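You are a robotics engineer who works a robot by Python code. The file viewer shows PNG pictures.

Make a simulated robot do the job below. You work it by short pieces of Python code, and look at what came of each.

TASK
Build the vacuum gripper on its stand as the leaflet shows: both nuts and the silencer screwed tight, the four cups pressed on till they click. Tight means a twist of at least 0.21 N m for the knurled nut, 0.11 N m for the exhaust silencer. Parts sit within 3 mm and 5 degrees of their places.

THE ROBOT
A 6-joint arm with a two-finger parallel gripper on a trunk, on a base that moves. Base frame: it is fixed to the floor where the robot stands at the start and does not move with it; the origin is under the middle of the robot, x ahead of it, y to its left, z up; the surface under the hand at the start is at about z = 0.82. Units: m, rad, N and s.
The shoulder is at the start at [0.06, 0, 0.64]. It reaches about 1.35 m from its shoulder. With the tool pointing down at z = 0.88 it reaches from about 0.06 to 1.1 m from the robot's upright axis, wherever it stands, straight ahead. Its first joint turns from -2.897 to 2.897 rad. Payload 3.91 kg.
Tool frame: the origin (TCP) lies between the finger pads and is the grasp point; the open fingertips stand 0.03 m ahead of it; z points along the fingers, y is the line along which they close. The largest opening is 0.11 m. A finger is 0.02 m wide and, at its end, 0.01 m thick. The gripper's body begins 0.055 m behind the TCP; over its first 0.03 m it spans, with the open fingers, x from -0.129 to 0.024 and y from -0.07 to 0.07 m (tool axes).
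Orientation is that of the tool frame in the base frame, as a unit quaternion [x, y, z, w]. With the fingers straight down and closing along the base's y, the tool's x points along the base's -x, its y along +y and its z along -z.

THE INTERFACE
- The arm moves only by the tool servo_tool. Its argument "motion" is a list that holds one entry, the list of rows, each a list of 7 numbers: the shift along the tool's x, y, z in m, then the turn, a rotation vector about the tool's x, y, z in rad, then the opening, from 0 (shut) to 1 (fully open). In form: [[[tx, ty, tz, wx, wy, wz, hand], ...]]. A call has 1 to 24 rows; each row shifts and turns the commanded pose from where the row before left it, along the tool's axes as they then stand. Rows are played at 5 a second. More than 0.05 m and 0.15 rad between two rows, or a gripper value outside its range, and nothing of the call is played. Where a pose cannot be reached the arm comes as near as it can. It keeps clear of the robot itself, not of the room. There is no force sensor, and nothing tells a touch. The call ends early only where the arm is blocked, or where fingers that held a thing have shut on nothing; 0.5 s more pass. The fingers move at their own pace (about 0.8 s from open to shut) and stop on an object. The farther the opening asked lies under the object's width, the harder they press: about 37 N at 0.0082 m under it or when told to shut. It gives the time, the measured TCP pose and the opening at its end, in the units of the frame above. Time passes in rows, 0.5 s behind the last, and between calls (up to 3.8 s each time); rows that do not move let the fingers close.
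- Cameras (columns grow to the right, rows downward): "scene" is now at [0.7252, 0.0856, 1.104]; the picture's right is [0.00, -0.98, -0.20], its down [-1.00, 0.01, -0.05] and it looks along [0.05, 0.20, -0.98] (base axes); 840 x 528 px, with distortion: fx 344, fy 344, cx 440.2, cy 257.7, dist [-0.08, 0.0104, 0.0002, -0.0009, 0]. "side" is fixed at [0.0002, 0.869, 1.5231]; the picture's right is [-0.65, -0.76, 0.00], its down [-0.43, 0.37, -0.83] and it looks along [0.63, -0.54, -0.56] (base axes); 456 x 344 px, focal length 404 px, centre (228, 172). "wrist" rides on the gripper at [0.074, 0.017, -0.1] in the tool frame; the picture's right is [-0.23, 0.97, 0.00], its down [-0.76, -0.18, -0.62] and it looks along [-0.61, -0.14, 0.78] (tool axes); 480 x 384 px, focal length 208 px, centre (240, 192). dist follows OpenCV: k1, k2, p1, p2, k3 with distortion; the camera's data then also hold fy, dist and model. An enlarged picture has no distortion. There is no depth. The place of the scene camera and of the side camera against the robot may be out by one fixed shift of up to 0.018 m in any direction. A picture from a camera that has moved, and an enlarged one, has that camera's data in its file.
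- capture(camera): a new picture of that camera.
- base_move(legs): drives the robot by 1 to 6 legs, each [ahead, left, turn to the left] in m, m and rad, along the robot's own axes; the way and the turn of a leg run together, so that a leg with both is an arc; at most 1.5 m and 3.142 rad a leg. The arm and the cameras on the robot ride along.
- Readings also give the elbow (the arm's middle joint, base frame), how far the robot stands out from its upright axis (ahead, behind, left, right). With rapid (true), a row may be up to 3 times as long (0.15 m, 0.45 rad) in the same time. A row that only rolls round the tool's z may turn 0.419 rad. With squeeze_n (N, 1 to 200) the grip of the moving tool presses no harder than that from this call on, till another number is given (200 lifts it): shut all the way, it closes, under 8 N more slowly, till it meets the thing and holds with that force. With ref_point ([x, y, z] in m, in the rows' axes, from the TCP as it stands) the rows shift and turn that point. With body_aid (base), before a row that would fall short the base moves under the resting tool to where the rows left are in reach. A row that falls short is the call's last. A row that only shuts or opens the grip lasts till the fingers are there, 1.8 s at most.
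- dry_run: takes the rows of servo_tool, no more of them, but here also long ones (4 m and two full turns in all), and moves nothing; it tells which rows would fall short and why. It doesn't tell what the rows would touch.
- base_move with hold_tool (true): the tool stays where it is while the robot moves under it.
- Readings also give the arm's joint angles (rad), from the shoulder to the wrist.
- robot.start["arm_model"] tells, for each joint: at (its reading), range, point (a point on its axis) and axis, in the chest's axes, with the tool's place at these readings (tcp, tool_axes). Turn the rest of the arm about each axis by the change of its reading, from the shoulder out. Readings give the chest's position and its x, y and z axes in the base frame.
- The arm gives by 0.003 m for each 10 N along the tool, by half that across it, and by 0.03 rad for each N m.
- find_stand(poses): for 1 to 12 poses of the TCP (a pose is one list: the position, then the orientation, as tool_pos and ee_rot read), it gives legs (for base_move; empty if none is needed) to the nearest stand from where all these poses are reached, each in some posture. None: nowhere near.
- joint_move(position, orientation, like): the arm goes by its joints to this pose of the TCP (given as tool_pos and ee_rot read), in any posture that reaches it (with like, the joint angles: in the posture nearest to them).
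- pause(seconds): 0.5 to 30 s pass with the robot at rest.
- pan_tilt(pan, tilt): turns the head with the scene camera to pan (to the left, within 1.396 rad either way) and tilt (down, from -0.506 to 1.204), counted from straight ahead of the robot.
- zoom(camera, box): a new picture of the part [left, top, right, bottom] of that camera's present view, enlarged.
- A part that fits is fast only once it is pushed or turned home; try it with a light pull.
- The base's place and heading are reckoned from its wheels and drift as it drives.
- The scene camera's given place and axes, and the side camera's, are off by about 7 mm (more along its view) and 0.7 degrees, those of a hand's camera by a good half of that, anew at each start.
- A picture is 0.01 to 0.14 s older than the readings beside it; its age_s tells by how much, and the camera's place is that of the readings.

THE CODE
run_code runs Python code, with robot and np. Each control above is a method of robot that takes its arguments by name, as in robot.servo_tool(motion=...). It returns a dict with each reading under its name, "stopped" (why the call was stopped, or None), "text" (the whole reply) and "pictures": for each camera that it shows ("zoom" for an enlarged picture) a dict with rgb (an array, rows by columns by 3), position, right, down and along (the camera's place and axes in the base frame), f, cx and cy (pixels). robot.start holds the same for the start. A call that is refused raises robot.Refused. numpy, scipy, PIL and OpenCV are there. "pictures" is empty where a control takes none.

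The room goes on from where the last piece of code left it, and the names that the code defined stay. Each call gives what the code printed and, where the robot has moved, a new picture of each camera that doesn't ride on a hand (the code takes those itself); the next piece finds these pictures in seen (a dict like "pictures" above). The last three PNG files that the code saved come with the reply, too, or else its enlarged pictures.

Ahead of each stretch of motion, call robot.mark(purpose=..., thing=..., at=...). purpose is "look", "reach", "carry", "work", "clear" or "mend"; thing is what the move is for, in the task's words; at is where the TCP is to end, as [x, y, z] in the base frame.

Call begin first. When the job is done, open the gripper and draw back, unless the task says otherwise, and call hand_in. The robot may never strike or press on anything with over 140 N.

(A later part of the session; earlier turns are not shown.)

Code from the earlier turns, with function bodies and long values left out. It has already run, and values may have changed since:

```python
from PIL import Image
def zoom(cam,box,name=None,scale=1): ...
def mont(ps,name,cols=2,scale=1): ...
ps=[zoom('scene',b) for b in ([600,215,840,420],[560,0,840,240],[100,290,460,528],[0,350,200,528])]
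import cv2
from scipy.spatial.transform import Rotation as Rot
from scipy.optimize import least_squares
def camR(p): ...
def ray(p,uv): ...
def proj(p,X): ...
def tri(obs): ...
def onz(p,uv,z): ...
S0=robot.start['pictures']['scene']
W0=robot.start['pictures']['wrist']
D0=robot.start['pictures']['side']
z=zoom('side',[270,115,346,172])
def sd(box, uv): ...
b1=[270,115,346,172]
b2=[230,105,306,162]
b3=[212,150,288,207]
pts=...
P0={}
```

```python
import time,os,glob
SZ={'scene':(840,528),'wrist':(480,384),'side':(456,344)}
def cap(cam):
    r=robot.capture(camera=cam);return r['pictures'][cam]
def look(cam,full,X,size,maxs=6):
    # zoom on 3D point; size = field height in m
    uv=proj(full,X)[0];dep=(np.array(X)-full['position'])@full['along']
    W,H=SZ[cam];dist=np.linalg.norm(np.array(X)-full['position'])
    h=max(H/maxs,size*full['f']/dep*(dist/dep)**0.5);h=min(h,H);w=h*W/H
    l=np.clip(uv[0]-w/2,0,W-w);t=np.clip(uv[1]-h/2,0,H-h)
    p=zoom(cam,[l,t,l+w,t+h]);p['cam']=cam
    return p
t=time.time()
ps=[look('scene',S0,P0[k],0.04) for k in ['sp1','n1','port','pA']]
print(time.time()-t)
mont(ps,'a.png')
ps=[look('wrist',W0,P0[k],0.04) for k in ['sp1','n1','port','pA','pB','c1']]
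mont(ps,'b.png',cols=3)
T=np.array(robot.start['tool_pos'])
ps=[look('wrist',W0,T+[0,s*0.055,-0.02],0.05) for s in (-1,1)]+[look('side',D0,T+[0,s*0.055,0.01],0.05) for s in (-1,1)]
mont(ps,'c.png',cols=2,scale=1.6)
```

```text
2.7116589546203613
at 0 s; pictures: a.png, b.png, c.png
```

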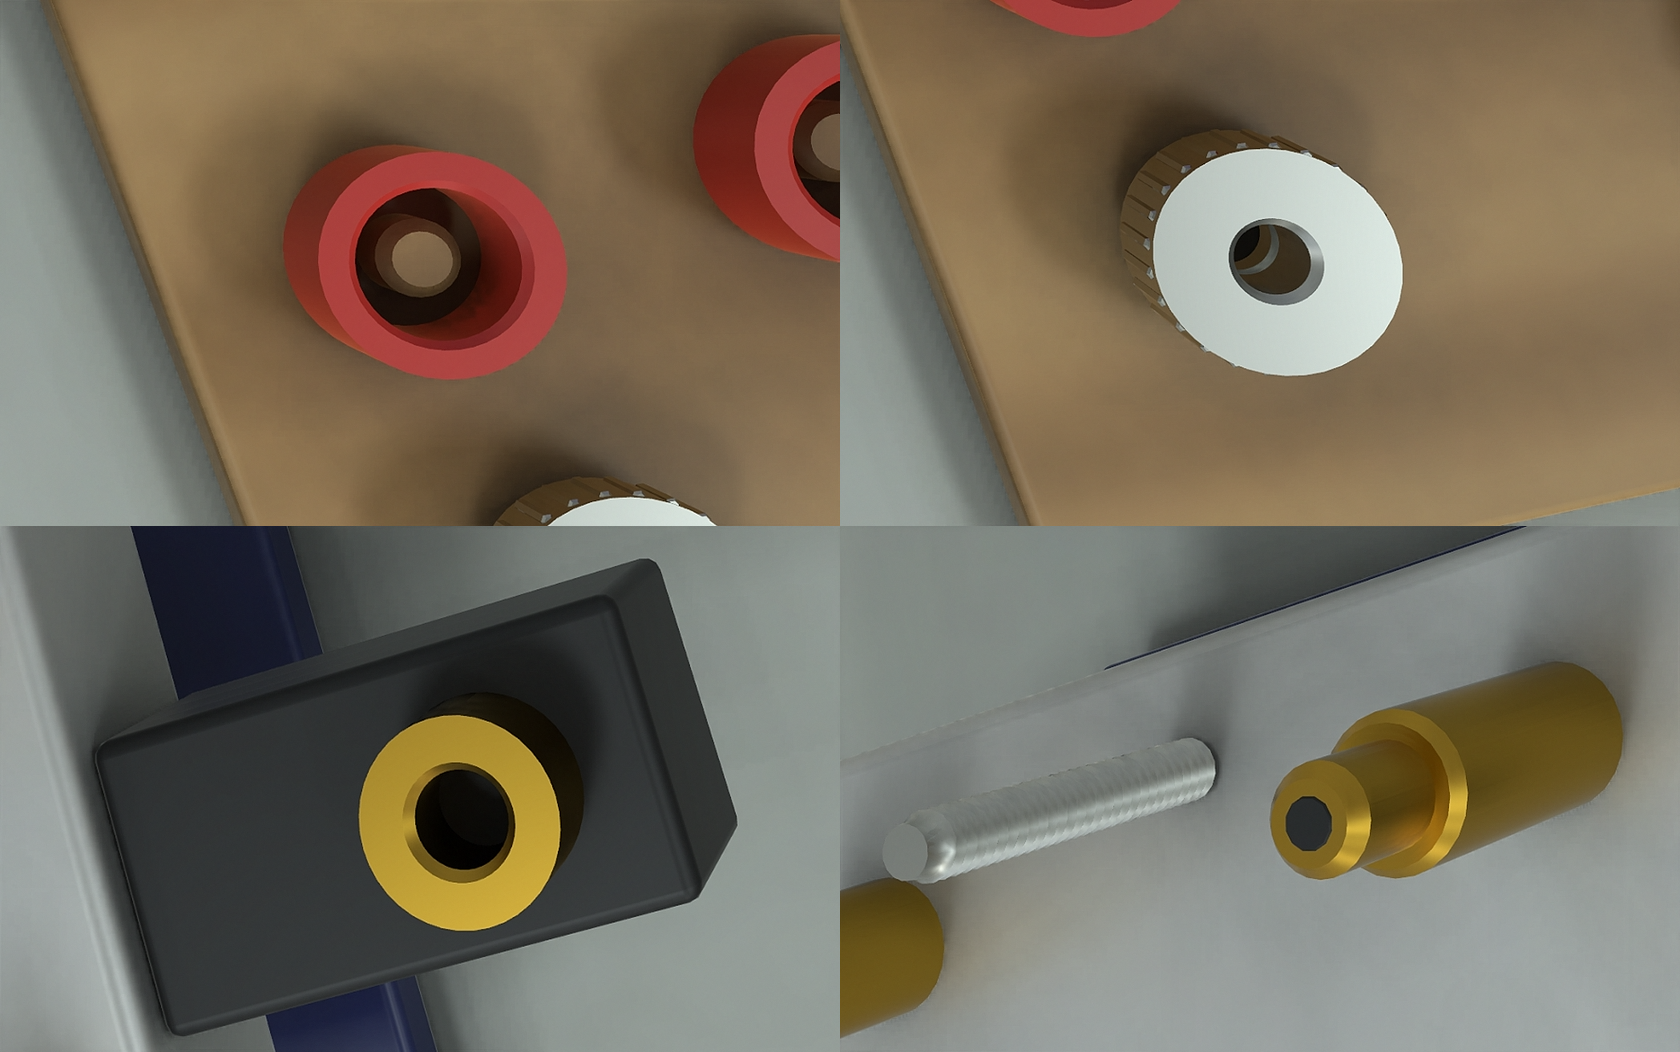

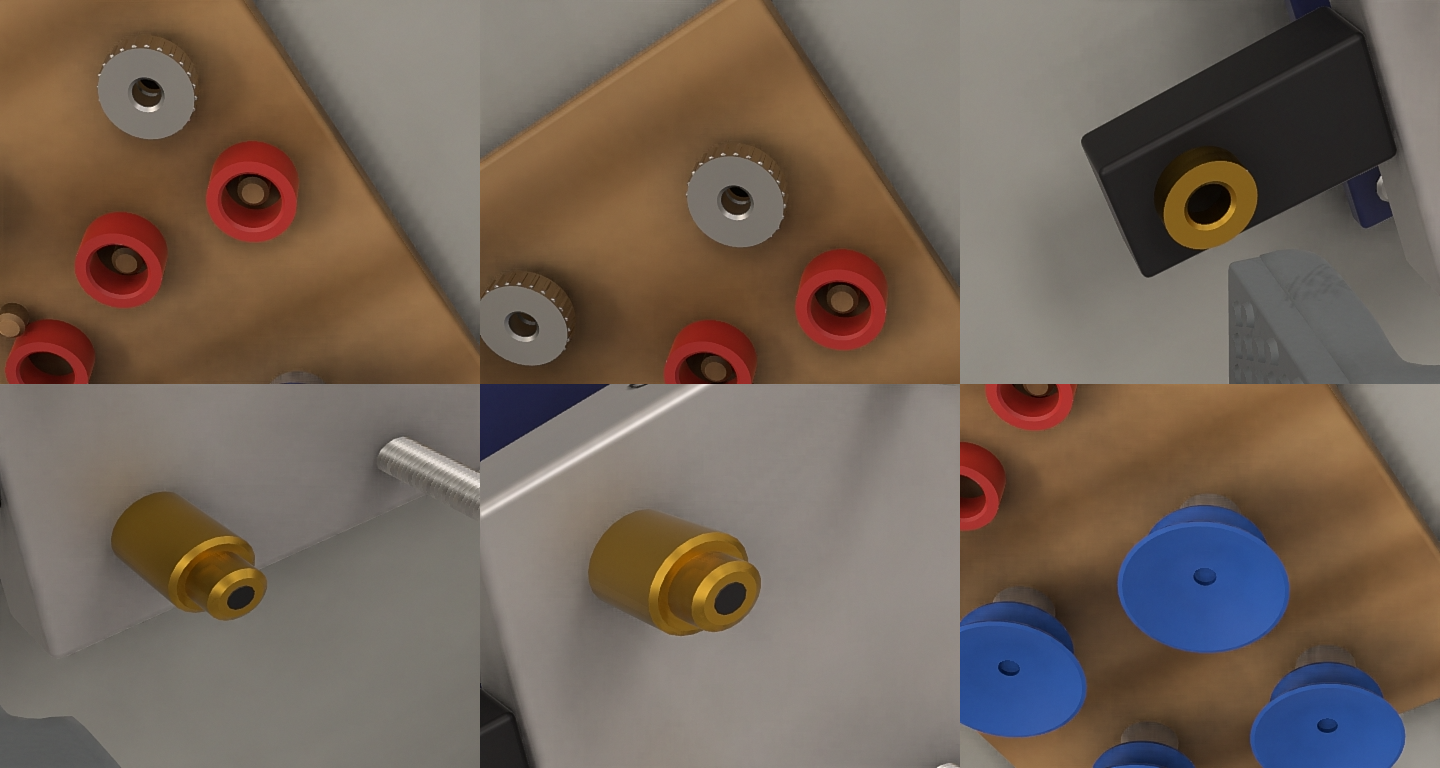

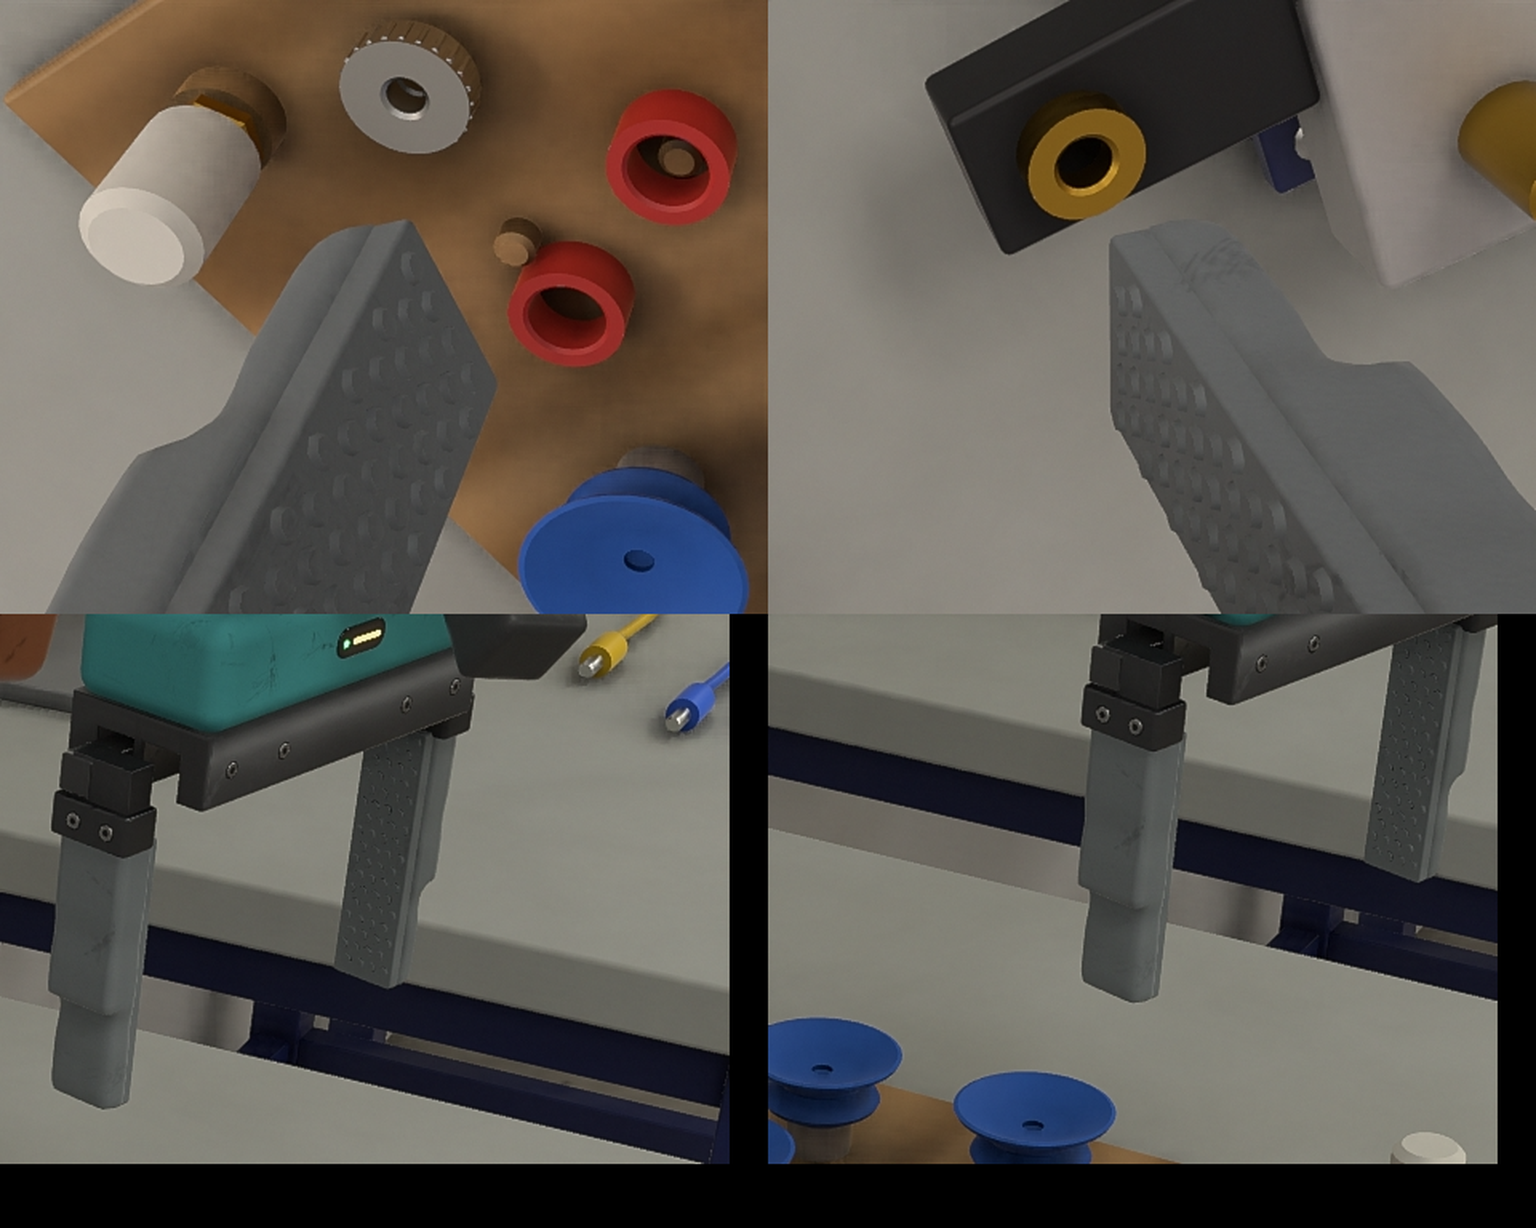

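```python
from scipy.ndimage import map_coordinates,gaussian_filter,gaussian_filter1d
from PIL import ImageDraw
def samp(img,uv):
    uv=np.asarray(uv);sh=uv.shape[:-1];u=uv[...,0].ravel()-0.5;v=uv[...,1].ravel()-0.5
    out=np.stack([map_coordinates(img[...,c].astype(np.float32),[v,u],order=1,mode='nearest') for c in range(3)],-1)
    return out.reshape(sh+(3,))
def rect(p,C,half,n,R=np.eye(3)):
    g=np.linspace(-half,half,n);gx,gy=np.meshgrid(g,g,indexing='ij')
    X=np.array(C)+np.c_[gx.ravel(),gy.ravel(),0*gx.ravel()]@R.T
    return samp(p['rgb'],proj(p,X).reshape(n,n,2)),g
def circ(C,r,a): return np.array(C)+np.c_[r*np.cos(a),r*np.sin(a),0*a]
def findc(p,C,r,d=0.006,rr=(0.9,1.1),capv=6,arc=None,pol=None):
    # coarse search of a level circle in the rectified picture, then sub-pixel edges
    C=np.array(C,float);res=max(r/40,0.00010);half=r*rr[1]+d+4*res;n=int(2*half/res)|1
    im,g=rect(p,C,half,n);res=g[1]-g[0]
    im=gaussian_filter(im,(1,1,0));gx=np.gradient(im,axis=0);gy=np.gradient(im,axis=1)
    A=np.linspace(0,2*np.pi,60,endpoint=False) if arc is None else np.linspace(arc[0],arc[1],60)
    m=int(d/res);c=n//2;best=(-1e9,)
    for rad in np.arange(r*rr[0],r*rr[1]+1e-9,res*0.7):
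        sc=np.zeros((2*m+1,2*m+1))
        for a in A:
            i=c+int(round(rad*np.cos(a)/res));j=c+int(round(rad*np.sin(a)/res))
            X=gx[i-m:i+m+1,j-m:j+m+1];Y=gy[i-m:i+m+1,j-m:j+m+1]
            gr=X*np.cos(a)+Y*np.sin(a);gt=np.linalg.norm(-X*np.sin(a)+Y*np.cos(a),axis=-1)
            gr=np.linalg.norm(gr,axis=-1) if pol is None else gr@np.array(pol)
            sc+=np.clip(gr-1.5*gt,0,capv)
        k=np.unravel_index(sc.argmax(),sc.shape)
        if sc[k]>best[0]: best=(sc[k],(k[0]-m)*res,(k[1]-m)*res,rad)
    C=C+[best[1],best[2],0];r=best[3]
    A=np.linspace(0,2*np.pi,120,endpoint=False) if arc is None else np.linspace(arc[0],arc[1],100)
    H,W=p['rgb'].shape[:2]
    for w in (3.5,2.0):
        uv=proj(p,circ(C,r,A));t=proj(p,circ(C,r,A+0.01))-uv;t/=np.linalg.norm(t,axis=1)[:,None];nn=np.c_[t[:,1],-t[:,0]]
        nn*=np.sign(np.sum(nn*(proj(p,circ(C,r*1.02,A))-uv),1))[:,None]
        s=np.arange(-w-2,w+2.01,0.25)
        pr=sum(samp(p['rgb'],uv[:,None]+s[None,:,None]*nn[:,None]+k*t[:,None]) for k in(-1,0,1))/3
        G=gaussian_filter1d(pr,2.5,axis=1,order=1)*4
        G=np.linalg.norm(G,axis=-1) if pol is None else np.clip(G@np.array(pol),0,None)
        G2=G*(np.abs(s)<=w);k=G2.argmax(1).clip(1,len(s)-2);I=np.arange(len(A))
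        den=G[I,k-1]-2*G[I,k]+G[I,k+1];off=np.where(den<-1e-6,0.5*(G[I,k-1]-G[I,k+1])/np.minimum(den,-1e-6),0).clip(-1,1)
        e=uv+(s[k]+off*0.25)[:,None]*nn
        ok=(G[I,k]>2.0)&(np.abs(s[k])<w-0.1)&(e[:,0]>3)&(e[:,0]<W-3)&(e[:,1]>3)&(e[:,1]<H-3)
        if ok.sum()<10: return None
        xy=np.c_[(e[:,0]-p['cx'])/p['f'],(e[:,1]-p['cy'])/p['f']]
        D=np.c_[xy,np.ones(len(xy))]@camR(p).T;Q=p['position']+D*((C[2]-p['position'][2])/D[:,2])[:,None]
        pxs=np.abs(np.sum((proj(p,circ(C,r+1e-4,A))-uv)*nn,1))/1e-4
        f=lambda q:((np.hypot(Q[:,0]-q[0],Q[:,1]-q[1])-q[2])*pxs)
        q=least_squares(lambda q:f(q)[ok],[C[0],C[1],r],loss='cauchy',f_scale=0.4,x_scale=1e-3).x
        C=np.array([q[0],q[1],C[2]]);r=q[2];inl=ok&(np.abs(f(q))<0.8)
    return dict(C=C,r=r,xy=xy[inl],e=e[inl],q=inl.mean(),p=p)
def thumb(o,label='',S=240,p=None):
    if o is None: 
        im=Image.new('RGB',(S,S));ImageDraw.Draw(im).text((3,3),label+' none',fill=(255,255,0));return np.array(im)
    p=o['p'];uv=proj(p,circ(o['C'],o['r'],np.linspace(0,6.283,60)));c=(uv.max(0)+uv.min(0))/2;h=max((uv.max(0)-uv.min(0)).max()*0.7,30)
    l,t=int(c[0]-h),int(c[1]-h);n=int(2*h)
    im=Image.fromarray(p['rgb']).crop((l,t,l+n,t+n)).resize((S,S),Image.BICUBIC);d=ImageDraw.Draw(im)
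    for u,v in (o['e'][::2]-[l,t])*S/n: d.point((u-0.5,v-0.5),fill=(0,255,0));d.point((u+.5,v-0.5),fill=(0,255,0))
    d.text((3,3),'%s r%.2f q%.2f'%(label,o['r']*1e3,o['q']),fill=(255,255,0));return np.array(im)
# rough places of the rest
def sda(box,uv,tile):
    s=min(456/(box[2]-box[0]),344/(box[3]-box[1]));return ((box[0]+box[2])/2+((uv[0]-730*(tile%2))/1.6-228)/s,(box[1]+box[3])/2+((uv[1]-550*(tile//2))/1.6-172)/s)
def sca(box,uv,tile):
    p=zoom('scene',box);return p,(uv[0]-840*(tile%2),uv[1]-528*(tile//2))
pc=zoom('scene',[100,290,460,528]);pd=zoom('scene',[0,350,200,528]);pa=zoom('scene',[600,215,840,420])
bp=[110,225,225,315]
more={'pC':[(pc,(118,776-526)),(D0,sd(b3,(99,775-550)))],'pD':[(pc,(162,1024-526)),(D0,sd(b3,(345,861-550)))],
'sA':[(pc,(250,700-526)),(D0,sd(b3,(170,680-550)))],'sB':[(pc,(316,1022-526)),(D0,sd(b3,(475,781-550)))],
'sp4':[(pa,(790,96)),(D0,sd(b1,(390,158)))],
'hA':[(pd,(1103-840,700-526)),(D0,sda(bp,(1116,675),3))],'hB':[(pd,(1133-840,894-526)),(D0,sda(bp,(1278,752),3))],
'hC':[(pd,(922-840,758-526)),(D0,sda(bp,(927,860),3))],'hD':[(pd,(946-840,944-526)),(D0,sda(bp,(1097,950),3))],
'hsA':[(pd,(1007-840,705-526)),(D0,sda(bp,(1003,752),3))],'hsB':[(pd,(1040-840,946-526)),(D0,sda(bp,(1214,858),3))],
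'sil':[(W0,(268/2,347/2)),(D0,sd(b1,(552,112)))]}
for k,o in more.items():
    X,e=tri(o);P0[k]=X;print(k,X,e)
for f in glob.glob('*_zoom.png'): os.remove(f)
th=[]
for k,r in [('sp1',0.012),('n1',0.013),('port',0.01),('pA',0.0022),('c1',0.026),('hA',0.009),('hsA',0.0045),('sA',0.0022)]:
    p=look('scene',S0,P0[k],max(0.04,r*2+0.03));o=findc(p,P0[k],r,d=0.009,rr=(0.85,1.15));th.append(thumb(o,k,300));print(k,o and (o['C'],o['r'],o['q']))
mont(th,'a.png',cols=4)
```

```text
pC [0.6445 0.3277 0.9419] [0.0058, 0.0058]
pD [0.5756 0.3038 0.9423] [0.005, 0.005]
sA [0.6697 0.2814 0.9399] [0.0056, 0.0056]
sB [0.5826 0.2512 0.9407] [0.0041, 0.0041]
sp4 [ 0.7388 -0.1366  0.8615] [0.0002, 0.0002]
hA [0.5892 0.5278 0.8581] [0.0069, 0.0069]
hB [0.5194 0.5045 0.8583] [0.0064, 0.0064]
hC [0.557  0.6278 0.8576] [0.0072, 0.0072]
hD [0.4869 0.6041 0.8579] [0.007, 0.007]
hsA [0.5828 0.5809 0.8579] [0.0074, 0.0074]
hsB [0.4939 0.5513 0.8582] [0.0067, 0.0067]
sil [ 0.672  -0.1263  0.9108] [0.0034, 0.0034]
sp1 (array([ 0.6948, -0.0027,  0.8608]), np.float64(0.013239911261791058), np.float64(0.9833333333333333))
n1 (array([ 0.656 , -0.0216,  0.8621]), np.float64(0.01326930362376984), np.float64(0.975))
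port (array([0.6612, 0.1461, 0.9125]), np.float64(0.010519903967560808), np.float64(1.0))
pA (array([0.6731, 0.2243, 0.9436]), np.float64(0.002639551400248632), np.float64(1.0))
c1 (array([ 0.7772, -0.0122,  0.8812]), np.float64(0.02694773614221076), np.float64(0.48333333333333334))
hA (array([0.5859, 0.519 , 0.8581]), np.float64(0.009384312953298484), np.float64(0.7333333333333333))
hsA (array([0.5786, 0.5712, 0.8579]), np.float64(0.0044489511658105056), np.float64(0.4583333333333333))
sA (array([0.6661, 0.2764, 0.9399]), np.float64(0.0029007406187928804), np.float64(0.9666666666666667))
at 0 s; pictures: a.png
```

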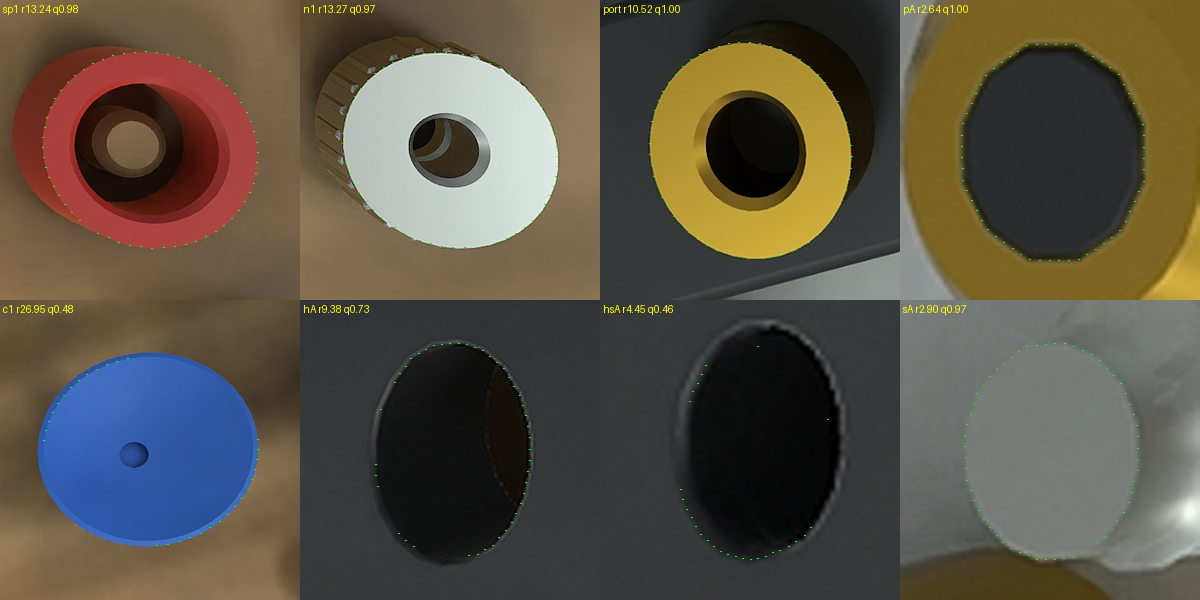

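```python
TYP={'sp':dict(r=0.0130,kw={}),'n':dict(r=0.0131,kw={}),'port':dict(r=0.0103,kw={}),'p':dict(r=0.0026,kw=dict(pol=(1,0.6,-1))),
 'c':dict(r=0.0275,kw=dict(pol=(0.7,0.2,-0.9),capv=15)),'h':dict(r=0.0095,kw=dict(capv=3,pol=(.6,.6,.6))),'hs':dict(r=0.0047,kw=dict(capv=3,pol=(.6,.6,.6))),'s':dict(r=0.0028,kw=dict(capv=4)),'sil':dict(r=0.009,kw=dict(capv=3))}
def typ(k):
    k=k.split('@')[0]
    if k in TYP: return k
    return k[:-1]
F={k:np.array(v) for k,v in P0.items()}
for k in ['c1','c2','c3','c4']: F[k][2]=0.889
def vis(cam,full,X,m=8):
    c=(X-full['position'])@camR(full)
    if c[2]<=0.01 or np.hypot(c[0],c[1])/c[2]>2.2: return False
    u,v=proj(full,X)[0];W,H=SZ[cam];return m<u<W-m and m<v<H-m
def clean():
    for f in glob.glob('*_zoom.png'): os.remove(f)
tmp={}
for cam,full in (('scene',S0),('wrist',W0),('side',D0)):
    th=[]
    for k in F:
        if not vis(cam,full,F[k]): continue
        if cam=='wrist' and k=='sp4': continue
        T_=TYP[typ(k)]
        p=look(cam,full,F[k],max(0.04,T_['r']*2+0.03));o=findc(p,F[k],T_['r'],d=0.011 if cam!='side' else 0.011,rr=(0.92,1.08),**T_['kw'])
        tmp[cam,k]=o;th.append(thumb(o,k))
    mont(th,cam+'.png',cols=6)
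clean()
```

```text
at 0 s; pictures: scene.png, wrist.png, side.png
```

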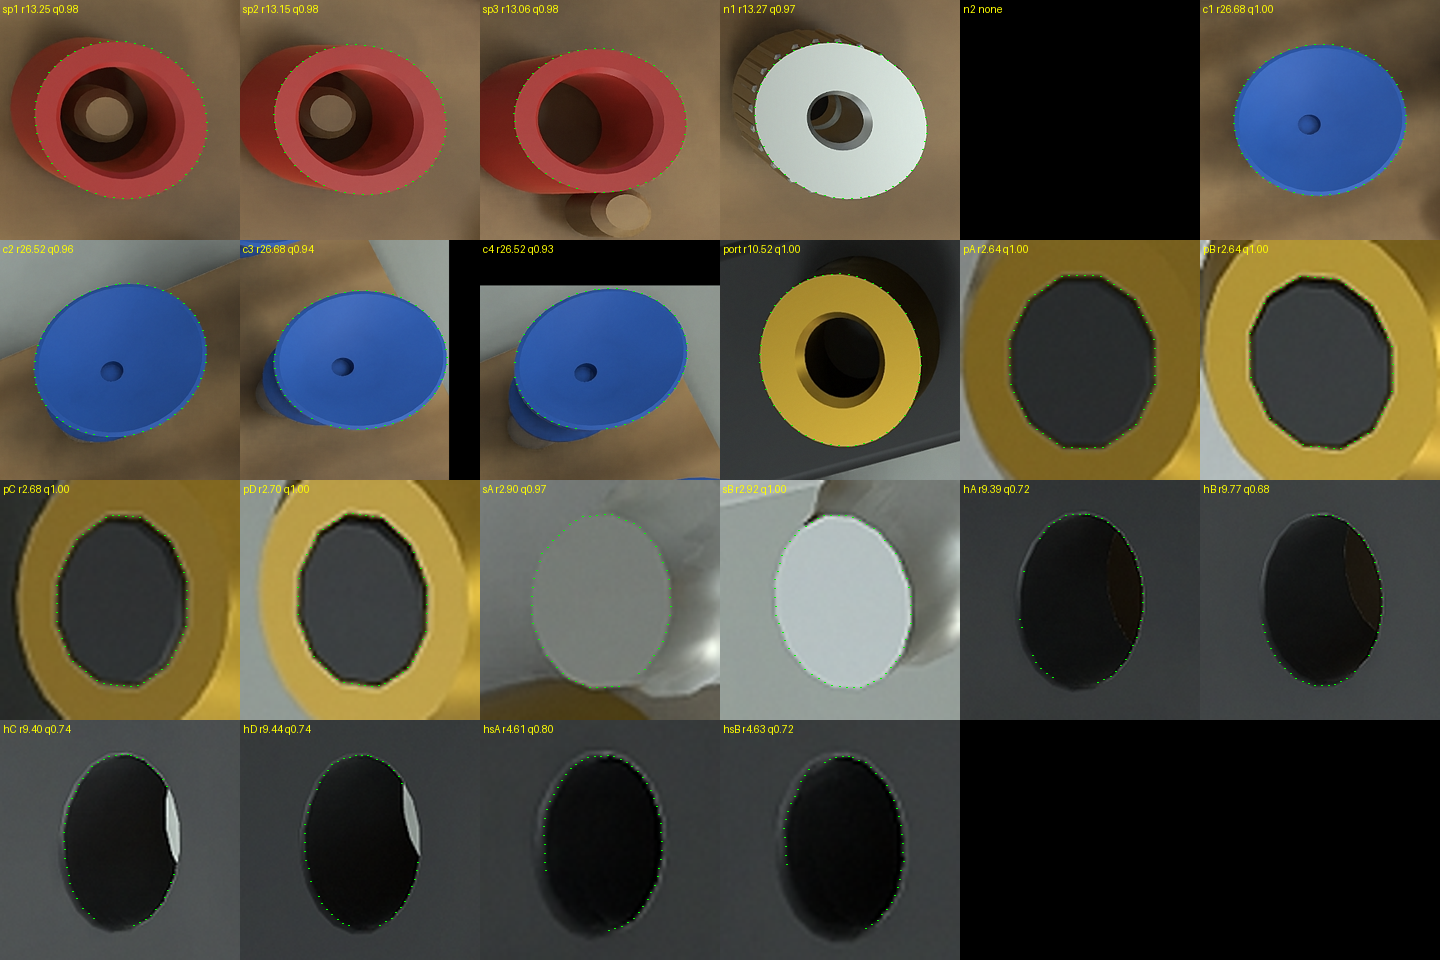

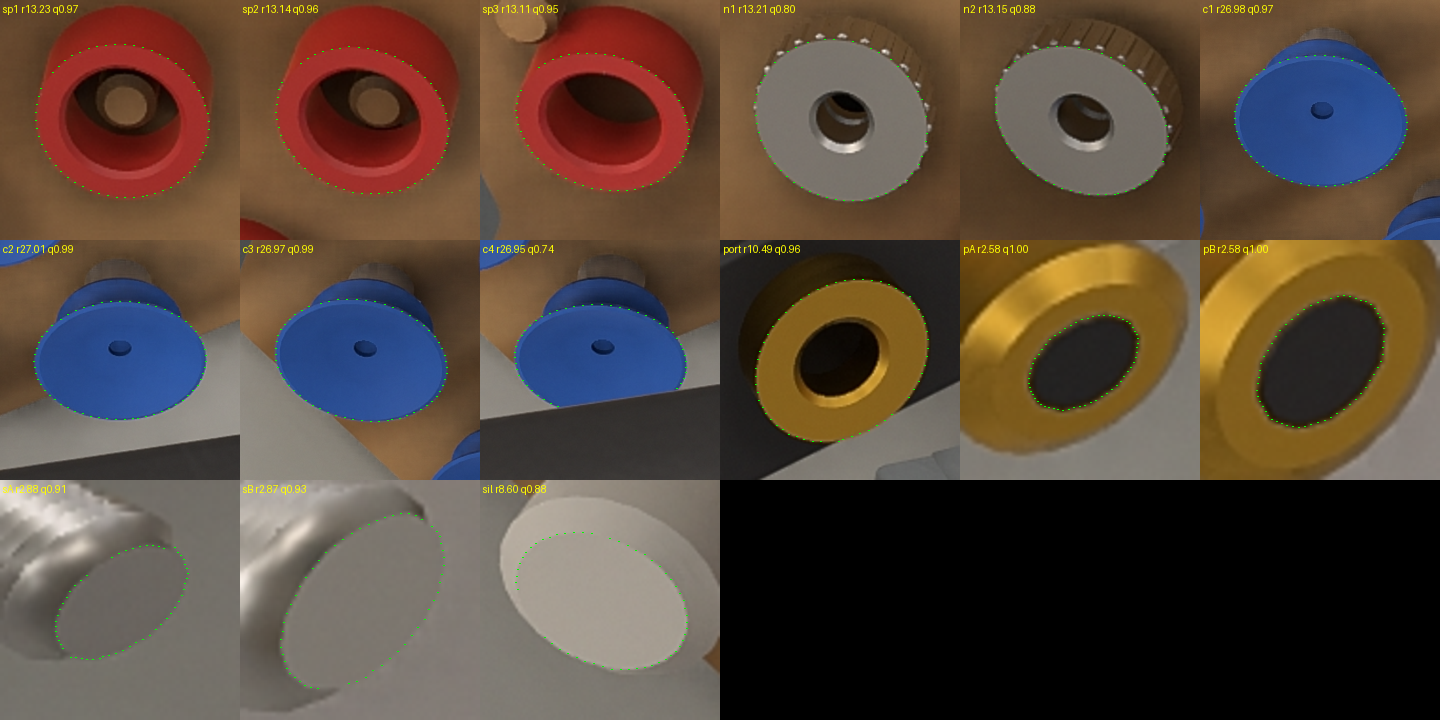

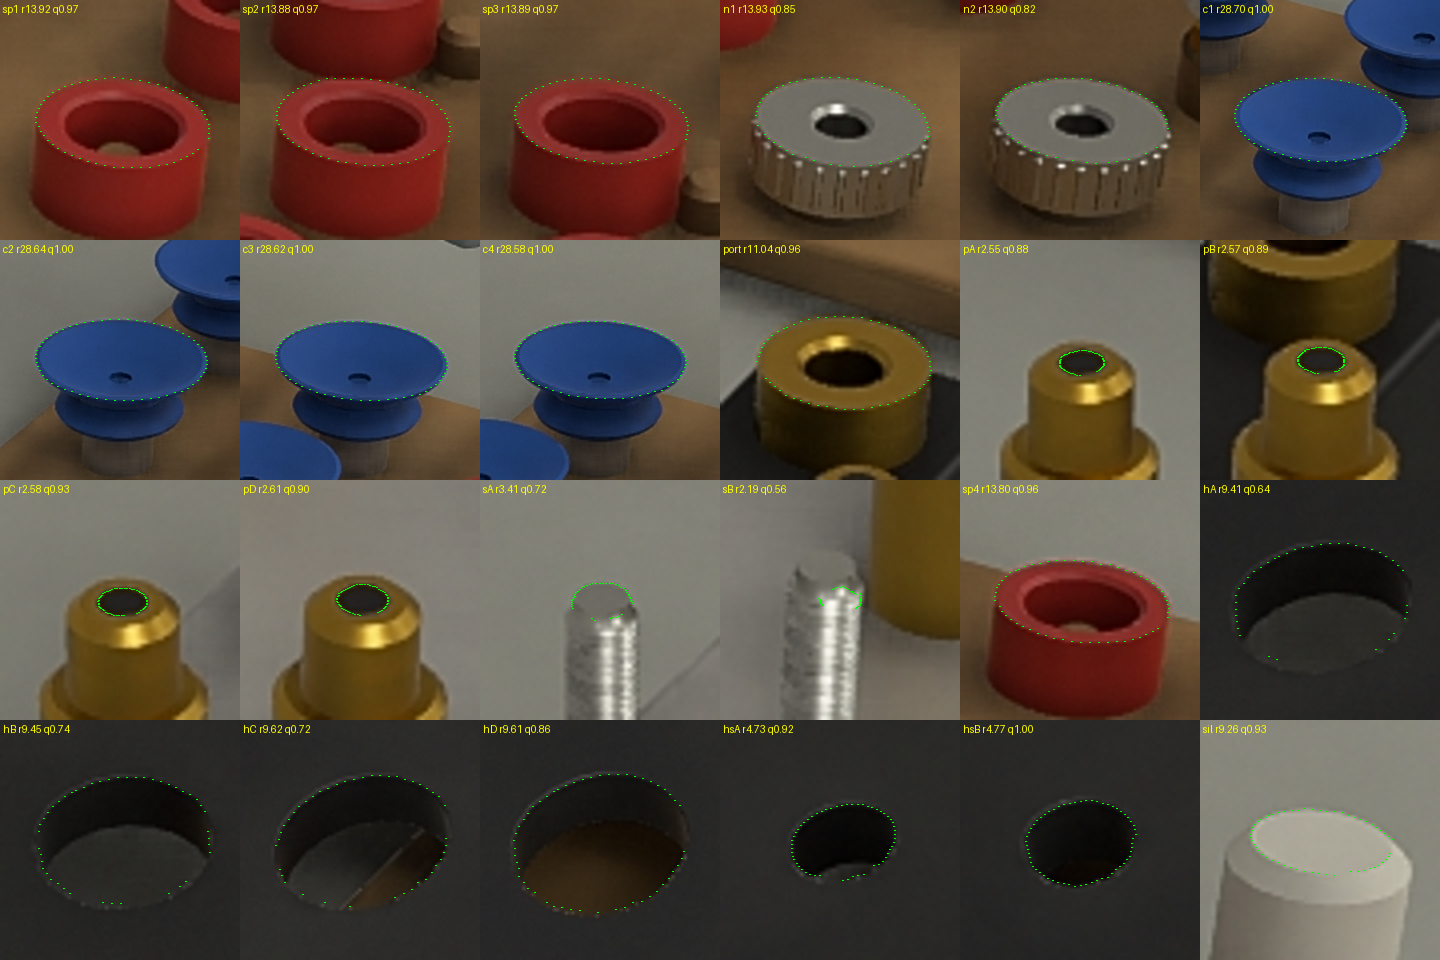

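```python
OBS=[];STOPS={};PTS=[]
def orth(R):
    U,_,V=np.linalg.svd(R);return U@V
STOPS[0]=dict(tcp=np.array(robot.start['tool_pos']),q=np.array(robot.start['ee_rot']),scene=S0,wrist=W0,side=D0)
def addobs(stop,cam,k,o,sig=None):
    if o is None or len(o['xy'])<15: return
    i=np.linspace(0,len(o['xy'])-1,min(24,len(o['xy']))).astype(int)
    OBS.append(dict(stop=stop,cam=cam,k=k,xy=o['xy'][i],f=o['p']['f'],sig=sig or {'h':3,'hs':3,'c':2.5}.get(typ(k),1.0)))
th=[]
for k,X in (('n2',onz(pa,(612,332),F['n2'][2])),('sp4',onz(pa,(790,96),F['sp4'][2]))):
    T_=TYP[typ(k)];p=look('scene',S0,X,0.05);o=findc(p,X,T_['r'],d=0.003,rr=(0.92,1.08),capv=15);tmp['scene',k]=o;th.append(thumb(o,k))
mont(th,'a.png')
for (cam,k),o in tmp.items():
    if cam=='side' and k in('sA','sB'): continue
    addobs(0,cam,k,o)
# finger corners (tool frame) seen by the wrist and side cameras
T=np.array(robot.start['tool_pos'])
fl,fr=[look('wrist',W0,T+[0,s*0.055,-0.02],0.05) for s in (-1,1)]
fs=look('side',D0,T+[0,-0.055,0.01],0.05)
def nxy(p,uv): return np.array([(uv[0]-p['cx'])/p['f'],(uv[1]-p['cy'])/p['f']])
R0=Rot.from_quat([0,1,0,0]).as_matrix()
for p,cam,uv,X in ((fl,'wrist',(408,219),(0.01,-0.055,0.03)),(fl,'wrist',(497,383),(-0.01,-0.055,0.03)),(fr,'wrist',(1110-768,237),(0.01,0.055,0.03)),(fr,'wrist',(1113-768,426),(-0.01,0.055,0.03)),
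                  (fs,'side',(334,968-614),(-0.01,-0.055,0.03)),(fs,'side',(388,990-614),(0.01,-0.055,0.03)),(fs,'side',(129,1102-614),(0.01,0.055,0.03))):
    uv=np.array(uv)/1.6;PTS.append(dict(stop=0,cam=cam,xy=nxy(p,uv),X=np.array(X),sig=0.0005 if cam=='wrist' else 0.001));print(cam,uv,proj(p,T+R0@X), R0.T@(onz(p,uv,T[2]-0.03)-T))
PAR={}
def zg(k): return 'z_'+(k if '@' in k else {'hs':'h'}.get(typ(k),typ(k)))
def prior(name,mu,sig):
    if name not in PAR: PAR[name]=dict(v=np.array(mu,float).ravel().copy(),mu=np.array(mu,float).ravel(),sig=np.broadcast_to(np.array(sig,float),np.array(mu).ravel().shape).copy())
prior('m_wrist',np.zeros(6),[0.003,0.003,0.004,0.006,0.006,0.006]);prior('m_scene',np.zeros(6),[0.006,0.006,0.009,0.01,0.01,0.01]);prior('m_side',np.zeros(6),[0.01,0.01,0.014,0.01,0.01,0.01]);prior('b_scene',np.zeros(3),0.007)
SN=[0.0006]*3+[0.002]*3;VN=[0.0002]*3+[0.001]*3
def pose(stop,cam,V=None,full=None):
    g=(lambda n,d=6:V[n] if n in V else np.zeros(d)) if V is not None else (lambda n,d=6:PAR[n]['v'] if n in PAR else np.zeros(d))
    p=full or (D0 if cam=='side' else STOPS[stop][cam])
    if '_R' not in p: p['_R']=orth(camR(p))
    R=p['_R'];m=g('m_'+cam);t=p['position']+R@m[:3];R=R@Rot.from_rotvec(m[3:]).as_matrix()
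    if cam=='scene':
        v=g('v%s'%stop);t=t+g('b_scene',3)+v[:3];R=Rot.from_rotvec(v[3:]).as_matrix()@R
    if cam!='side' and stop in STOPS:
        s=g('s%s'%stop);Q=Rot.from_rotvec(s[3:]).as_matrix();c=STOPS[stop]['tcp'];t=c+Q@(t-c)+s[:3];R=Q@R
    return t,R
def toolpose(stop,V=None):
    n='s%s'%stop;s=V[n] if V is not None else (PAR[n]['v'] if n in PAR else np.zeros(6))
    return STOPS[stop]['tcp']+s[:3],Rot.from_rotvec(s[3:]).as_matrix()@Rot.from_quat(STOPS[stop]['q']).as_matrix()
def fix(p,stop,cam=None):
    cam=cam or p['cam'];t,R=pose(stop,cam);q=dict(p);q.pop('_R',None);q.update(position=t,right=R[:,0],down=R[:,1],along=R[:,2],cam=cam);return q
def res_obs(o,V,cache):
    key=(o['stop'],o['cam'])
    if key not in cache: cache[key]=pose(*key,V)
    t,R=cache[key];D=np.c_[o['xy'],np.ones(len(o['xy']))]@R.T if 'k' in o else None
    if 'X' in o:
        tt,RR=toolpose(o['stop'],V);c=(tt+RR@o['X']-t)@R;return (c[:2]-o['xy']*c[2])/o['sig']
    k=o['k'];s=(V[zg(k)][0]-t[2])/D[:,2];Q=t[:2]+D[:,:2]*s[:,None]-V['xy_'+k];n=np.linalg.norm(Q,axis=1);N=Q/n[:,None]
    g=np.sqrt(1+(np.sum(N*D[:,:2],1)/D[:,2])**2)
    return (n-V['r_'+typ(k)][0])/g/s*o['f']/o['sig']
def deps(o):
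    d=['m_'+o['cam']]
    if o['cam']!='side' or 'X' in o: d.append('s%s'%o['stop'])
    if o['cam']=='scene': d+=['b_scene','v%s'%o['stop']]
    if 'k' in o: d+=['xy_'+o['k'],zg(o['k']),'r_'+typ(o['k'])]
    return d
def BA(it=6,show=True):
    for o in OBS:
        k=o['k'];prior('xy_'+k,F[k][:2],0.05);prior(zg(k),[F[k][2]],0.05);prior('r_'+typ(k),[TYP[typ(k)]['r']],0.005)
    for o in OBS+PTS:
        prior('s%s'%o['stop'],np.zeros(6),SN)
        if o['cam']=='scene': prior('v%s'%o['stop'],np.zeros(6),VN)
    ix={};n=0
    for k,v in PAR.items(): ix[k]=np.arange(n,n+len(v['v']));n+=len(v['v'])
    for _ in range(it):
        V={k:v['v'].copy() for k,v in PAR.items()};H=np.zeros((n,n));g=np.zeros(n);caches={}
        for k,v in PAR.items(): H[ix[k],ix[k]]+=1/v['sig']**2;g[ix[k]]+=(v['v']-v['mu'])/v['sig']**2
        for o in OBS+PTS:
            r=res_obs(o,V,caches.setdefault(None,{}));o['rms']=np.sqrt(np.mean(r**2));w=1/(1+(r/2)**2);J=[];I=[]
            for d in deps(o):
                for j in range(len(V[d])):
                    V[d][j]+=1e-6;J.append((res_obs(o,V,caches.setdefault((d,j) if d[:2] not in('xy','z_','r_') else None,{}))-r)/1e-6);V[d][j]-=1e-6;I.append(ix[d][j])
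            if _<2: w=np.sqrt(w)
            J=np.array(J).T;H[np.ix_(I,I)]+=J.T@(J*w[:,None]);g[I]+=J.T@(w*r)
        dx=-np.linalg.solve(H,g)
        for k in PAR: PAR[k]['v']=PAR[k]['v']+dx[ix[k]]
    sdv=np.sqrt(np.diag(np.linalg.inv(H)))
    for k in PAR: PAR[k]['sd']=sdv[ix[k]]
    for k in {o['k'] for o in OBS}: F[k]=np.r_[PAR['xy_'+k]['v'],PAR[zg(k)]['v']];TYP[typ(k)]['r']=PAR['r_'+typ(k)]['v'][0]
    bad=[(o['stop'],o['cam'],o.get('k'),round(o['rms'],1)) for o in OBS+PTS if o['rms']>1.5]
    print('median rms',np.median([o['rms'] for o in OBS]).round(2),'bad',bad)
    if show:
        for k in PAR:
            if k[:2] in('m_','b_','r_','z_'): print(k,(PAR[k]['v']*1e3).round(2),(PAR[k]['sd']*1e3).round(2))
BA(12)
for k in F: print(k,F[k],PAR['xy_'+k]['sd'])
clean()
```

```text
wrist [255.    136.875] [[227.9921  90.8949]] [ 0.0023 -0.0547  0.03  ]
wrist [310.625 239.375] [[290.2836 205.6488]] [-0.0166 -0.0547  0.03  ]
wrist [213.75  148.125] [[218.4026  94.1852]] [0.002  0.0543 0.03  ]
wrist [215.625 266.25 ] [[218.7575 219.49  ]] [-0.0183  0.0545  0.03  ]
side [208.75 221.25] [[199.1233 247.4156]] [-0.0258 -0.0817  0.03  ]
side [242.5 235. ] [[233.9547 261.3745]] [-0.0056 -0.0812  0.03  ]
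side [ 80.625 305.   ] [[ 73.2218 331.8595]] [-0.0054  0.0325  0.03  ]
median rms 0.12 bad []
m_wrist [-1.57 -4.76 -5.88  5.92  0.93 -6.01] [0.5  0.41 0.64 2.04 2.66 2.68]
m_scene [-2.46 -1.53  2.55 11.19 -3.41  3.9 ] [4.54 4.57 5.51 2.25 2.15 3.3 ]
m_side [-0.01  8.25 19.16 -0.23  0.17  0.92] [3.7  1.74 6.6  0.91 3.02 2.13]
b_scene [ 1.4   2.93 -1.31] [4.6  4.6  5.46]
z_sp [846.] [2.02]
r_sp [13.82] [0.09]
z_n [847.] [2.02]
r_n [13.83] [0.09]
z_c [870.59] [1.91]
r_c [28.59] [0.19]
z_port [902.21] [1.68]
r_port [10.88] [0.07]
z_p [936.01] [1.49]
r_p [2.7] [0.02]
z_s [933.87] [1.5]
r_s [2.96] [0.03]
z_h [853.75] [1.99]
r_h [9.46] [0.1]
r_hs [4.67] [0.12]
z_sil [887.43] [1.79]
r_sil [9.36] [0.09]
sp1 [0.6986 0.0004 0.846 ] [0.0012 0.0009]
sp2 [ 0.7128 -0.048   0.846 ] [0.0014 0.0011]
sp3 [ 0.7464 -0.086   0.846 ] [0.0016 0.0013]
n1 [ 0.658  -0.0191  0.847 ] [0.0011 0.001 ]
n2 [ 0.6816 -0.097   0.847 ] [0.0013 0.0013]
c1 [ 0.7843 -0.0084  0.8706] [0.0017 0.0011]
c2 [0.8641 0.0172 0.8706] [0.0022 0.0012]
c3 [ 0.81   -0.0883  0.8706] [0.002  0.0014]
c4 [ 0.8898 -0.0626  0.8706] [0.0024 0.0015]
port [0.6645 0.1552 0.9022] [0.001  0.0008]
pA [0.6772 0.235  0.936 ] [0.0012 0.0012]
pB [0.6077 0.2126 0.936 ] [0.0009 0.001 ]
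pC [0.6459 0.3327 0.936 ] [0.0013 0.0017]
pD [0.5763 0.3104 0.936 ] [0.0011 0.0016]
sA [0.6709 0.2868 0.9339] [0.0013 0.0015]
sB [0.5826 0.2585 0.9339] [0.001  0.0013]
sp4 [ 0.7438 -0.1405  0.846 ] [0.0017 0.0016]
hA [0.5932 0.5293 0.8538] [0.0018 0.003 ]
hB [0.5234 0.507  0.8538] [0.0018 0.0028]
hC [0.5618 0.627  0.8538] [0.0021 0.0036]
hD [0.4922 0.6047 0.8538] [0.0021 0.0034]
hsA [0.5869 0.5812 0.8538] [0.002  0.0033]
hsB [0.4984 0.5529 0.8538] [0.002  0.0031]
sil [ 0.6829 -0.1446  0.8874] [0.0014 0.0016]
at 0 s; pictures: a.png
```

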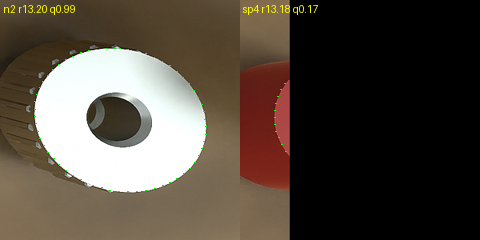

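```python
from scipy.ndimage import maximum_filter
def lookf(stop,cam,X,size):
    full=D0 if cam=='side' else STOPS[stop][cam]
    return fix(look(cam,fix(full,stop,cam),X,size),stop,cam)
def profile(p,xy,zr,rr,n=10,half=1.4,capv=12):
    a0=np.arctan2(*(p['position'][:2]-xy[:2])[::-1]);A=a0+np.linspace(-half,half,40)
    im=gaussian_filter(p['rgb'].astype(np.float32),(0.7,0.7,0));gy=np.gradient(im,axis=0);gx=np.gradient(im,axis=1)
    Z=np.arange(*zr,0.0002);Rr=np.arange(*rr,0.0001)
    zz,r_,aa=np.meshgrid(Z,Rr,A,indexing='ij');sh=zz.shape
    f=lambda da:proj(p,np.c_[(xy[0]+r_*np.cos(aa+da)).ravel(),(xy[1]+r_*np.sin(aa+da)).ravel(),zz.ravel()])
    uv=f(0);t=f(0.01)-uv;t/=np.linalg.norm(t,axis=1)[:,None]
    X=samp(gx,uv);Y=samp(gy,uv)
    s=np.linalg.norm(X*t[:,1:2]-Y*t[:,0:1],axis=1)-2*np.linalg.norm(X*t[:,0:1]+Y*t[:,1:2],axis=1)
    S=np.sqrt(np.clip(s,0,None)).reshape(sh).mean(2)
    pk=np.argwhere(S==maximum_filter(S,(5,9)));pk=sorted(pk,key=lambda k:-S[tuple(k)])[:n]
    return [(round(Z[i]*1e3,1),round(Rr[j]*1e3,2),round(float(S[i,j]),1)) for i,j in pk]
def over(p,curves,scale=2,col=(0,255,0)):
    im=Image.fromarray(p['rgb']);im=im.resize((int(im.width*scale),int(im.height*scale)),Image.BICUBIC);d=ImageDraw.Draw(im)
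    for c in curves:
        cc=col
        if isinstance(c,tuple): c,cc=c
        for u,v in proj(p,c)*scale: d.rectangle((u-1,v-1,u,v),fill=cc)
    return np.array(im)
AA=np.linspace(0,2*np.pi,60,endpoint=False)
ims=[]
for k,zr,rr in (('sp1',(0.822,0.85),(0.012,0.016)),('n1',(0.822,0.85),(0.008,0.016)),('c1',(0.822,0.875),(0.008,0.03)),('sil',(0.822,0.89),(0.006,0.016)),('pD',(0.88,0.94),(0.004,0.012)),('port',(0.88,0.905),(0.008,0.013))):
    p=lookf(0,'side',F[k]-[0,0,0.02],0.05);pk=profile(p,F[k],zr,rr,n=7);print(k,[tuple(map(float,x)) for x in pk])
    im=over(p,[circ([F[k][0],F[k][1],z/1e3],r/1e3,AA) for z,r,s in pk[:5]],3);c=(proj(p,F[k]-[0,0,0.02])[0]*3).astype(int)
    ims.append(im[c[1]-270:c[1]+270,c[0]-250:c[0]+250])
mont(ims,'a.png',cols=3)
for k in ('pA','pB','sA'):
    p=lookf(0,'scene',F[k]-[0,0,0.02],0.04);print(k,[tuple(map(float,x)) for x in profile(p,F[k],(0.88,0.94),(0.003,0.011),n=8,half=1.2)])
for k,r,dz in (('sp1',0.0103,0),('sp1',0.0093,-0.001),('n1',0.0052,0),('n1',0.0044,-0.001),('port',0.006,0),('port',0.0052,-0.001)):
    p=lookf(0,'scene',F[k],0.04);o=findc(p,F[k]+[0,0,dz],r,d=0.0004,rr=(0.94,1.06));print(k,o['C']-F[k],o['r'],o['q'])
Df=fix(D0,0,'side');Sf=fix(S0,0,'scene');Wf=fix(W0,0,'wrist')
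print('tray corners',tri([(Sf,(511,90)),(Df,sd(b2,(757-730,352)))]),tri([(Sf,(640,446)),(Df,sd(b1,(435,500)))]))
print('leaflet foot',tri([(Sf,(178,280)),(Df,(176,207))]),onz(Sf,(154,119),0.82),onz(Df,(43,322),0.82))
clean()
```

```text
sp1 [(832.0, 13.6, 3.7), (845.4, 13.1, 3.6), (847.0, 12.0, 2.5), (830.2, 15.9, 1.7), (829.2, 14.8, 1.7), (822.0, 15.9, 1.4), (822.0, 13.2, 1.3)]
n1 [(836.6, 13.4, 3.9), (846.8, 13.3, 3.8), (833.2, 8.4, 3.4), (834.0, 9.5, 3.3), (848.6, 8.0, 2.6), (831.2, 13.0, 2.5), (828.2, 8.5, 2.3)]
c1 [(870.6, 28.5, 5.2), (852.8, 21.5, 4.5), (851.4, 21.1, 4.0), (865.2, 19.9, 3.1), (863.2, 16.3, 2.9), (848.8, 15.1, 2.9), (861.6, 13.4, 2.7)]
sil [(851.0, 12.3, 5.0), (846.4, 9.4, 4.3), (845.4, 7.9, 3.9), (846.8, 7.1, 3.8), (846.2, 6.1, 3.7), (844.4, 6.0, 3.7), (848.4, 10.1, 3.6)]
pD [(925.0, 7.3, 5.1), (896.0, 8.6, 5.1), (923.4, 8.4, 4.2), (933.6, 5.1, 4.2), (920.8, 5.3, 4.0), (932.8, 4.1, 3.8), (936.2, 4.0, 2.8)]
port [(901.8, 10.4, 4.8), (903.6, 8.0, 2.9), (882.8, 9.2, 2.2), (892.4, 11.0, 2.0), (884.2, 10.7, 1.8), (885.4, 12.4, 1.7), (889.4, 12.9, 1.7)]
pA [(934.6, 6.0, 4.9), (924.0, 8.9, 4.8), (925.2, 7.7, 4.8), (936.4, 3.0, 4.7), (896.4, 8.9, 4.3), (936.0, 4.4, 3.0), (925.4, 6.1, 2.1), (927.4, 9.4, 2.1)]
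pB [(936.4, 3.0, 6.1), (934.4, 5.8, 4.8), (936.0, 4.4, 4.5), (924.0, 8.9, 4.5), (896.4, 8.9, 4.3), (925.0, 7.5, 3.6), (922.2, 5.0, 2.3), (921.2, 4.1, 2.2)]
sA [(896.8, 3.8, 6.7), (934.0, 3.0, 3.0), (930.8, 3.1, 1.4), (900.8, 7.6, 1.4), (931.6, 4.0, 1.4), (901.6, 3.7, 1.3), (908.0, 3.9, 1.3), (932.4, 3.0, 1.2)]
sp1 [-0.  0.  0.] 0.010325569237303682 0.9916666666666667
sp1 [-0.     0.    -0.001] 0.00931777952792677 1.0
n1 [-0.  0.  0.] 0.005299934406875589 1.0
n1 [-0.     0.    -0.001] 0.004296842990676367 1.0
port [-0.  0.  0.] 0.00608989226157888 0.9833333333333333
port [-0.     0.    -0.001] 0.005081608538604874 1.0
tray corners (array([0.8825, 0.0889, 0.8315]), [0.0007, 0.0007]) (array([0.6069, 0.    , 0.8307]), [0.0002, 0.0002])
leaflet foot (array([0.7289, 0.4242, 0.8254]), [0.0004, 0.0004]) [0.9117 0.483  0.82  ] [0.6124 0.819  0.82  ]
at 0 s; pictures: a.png
```

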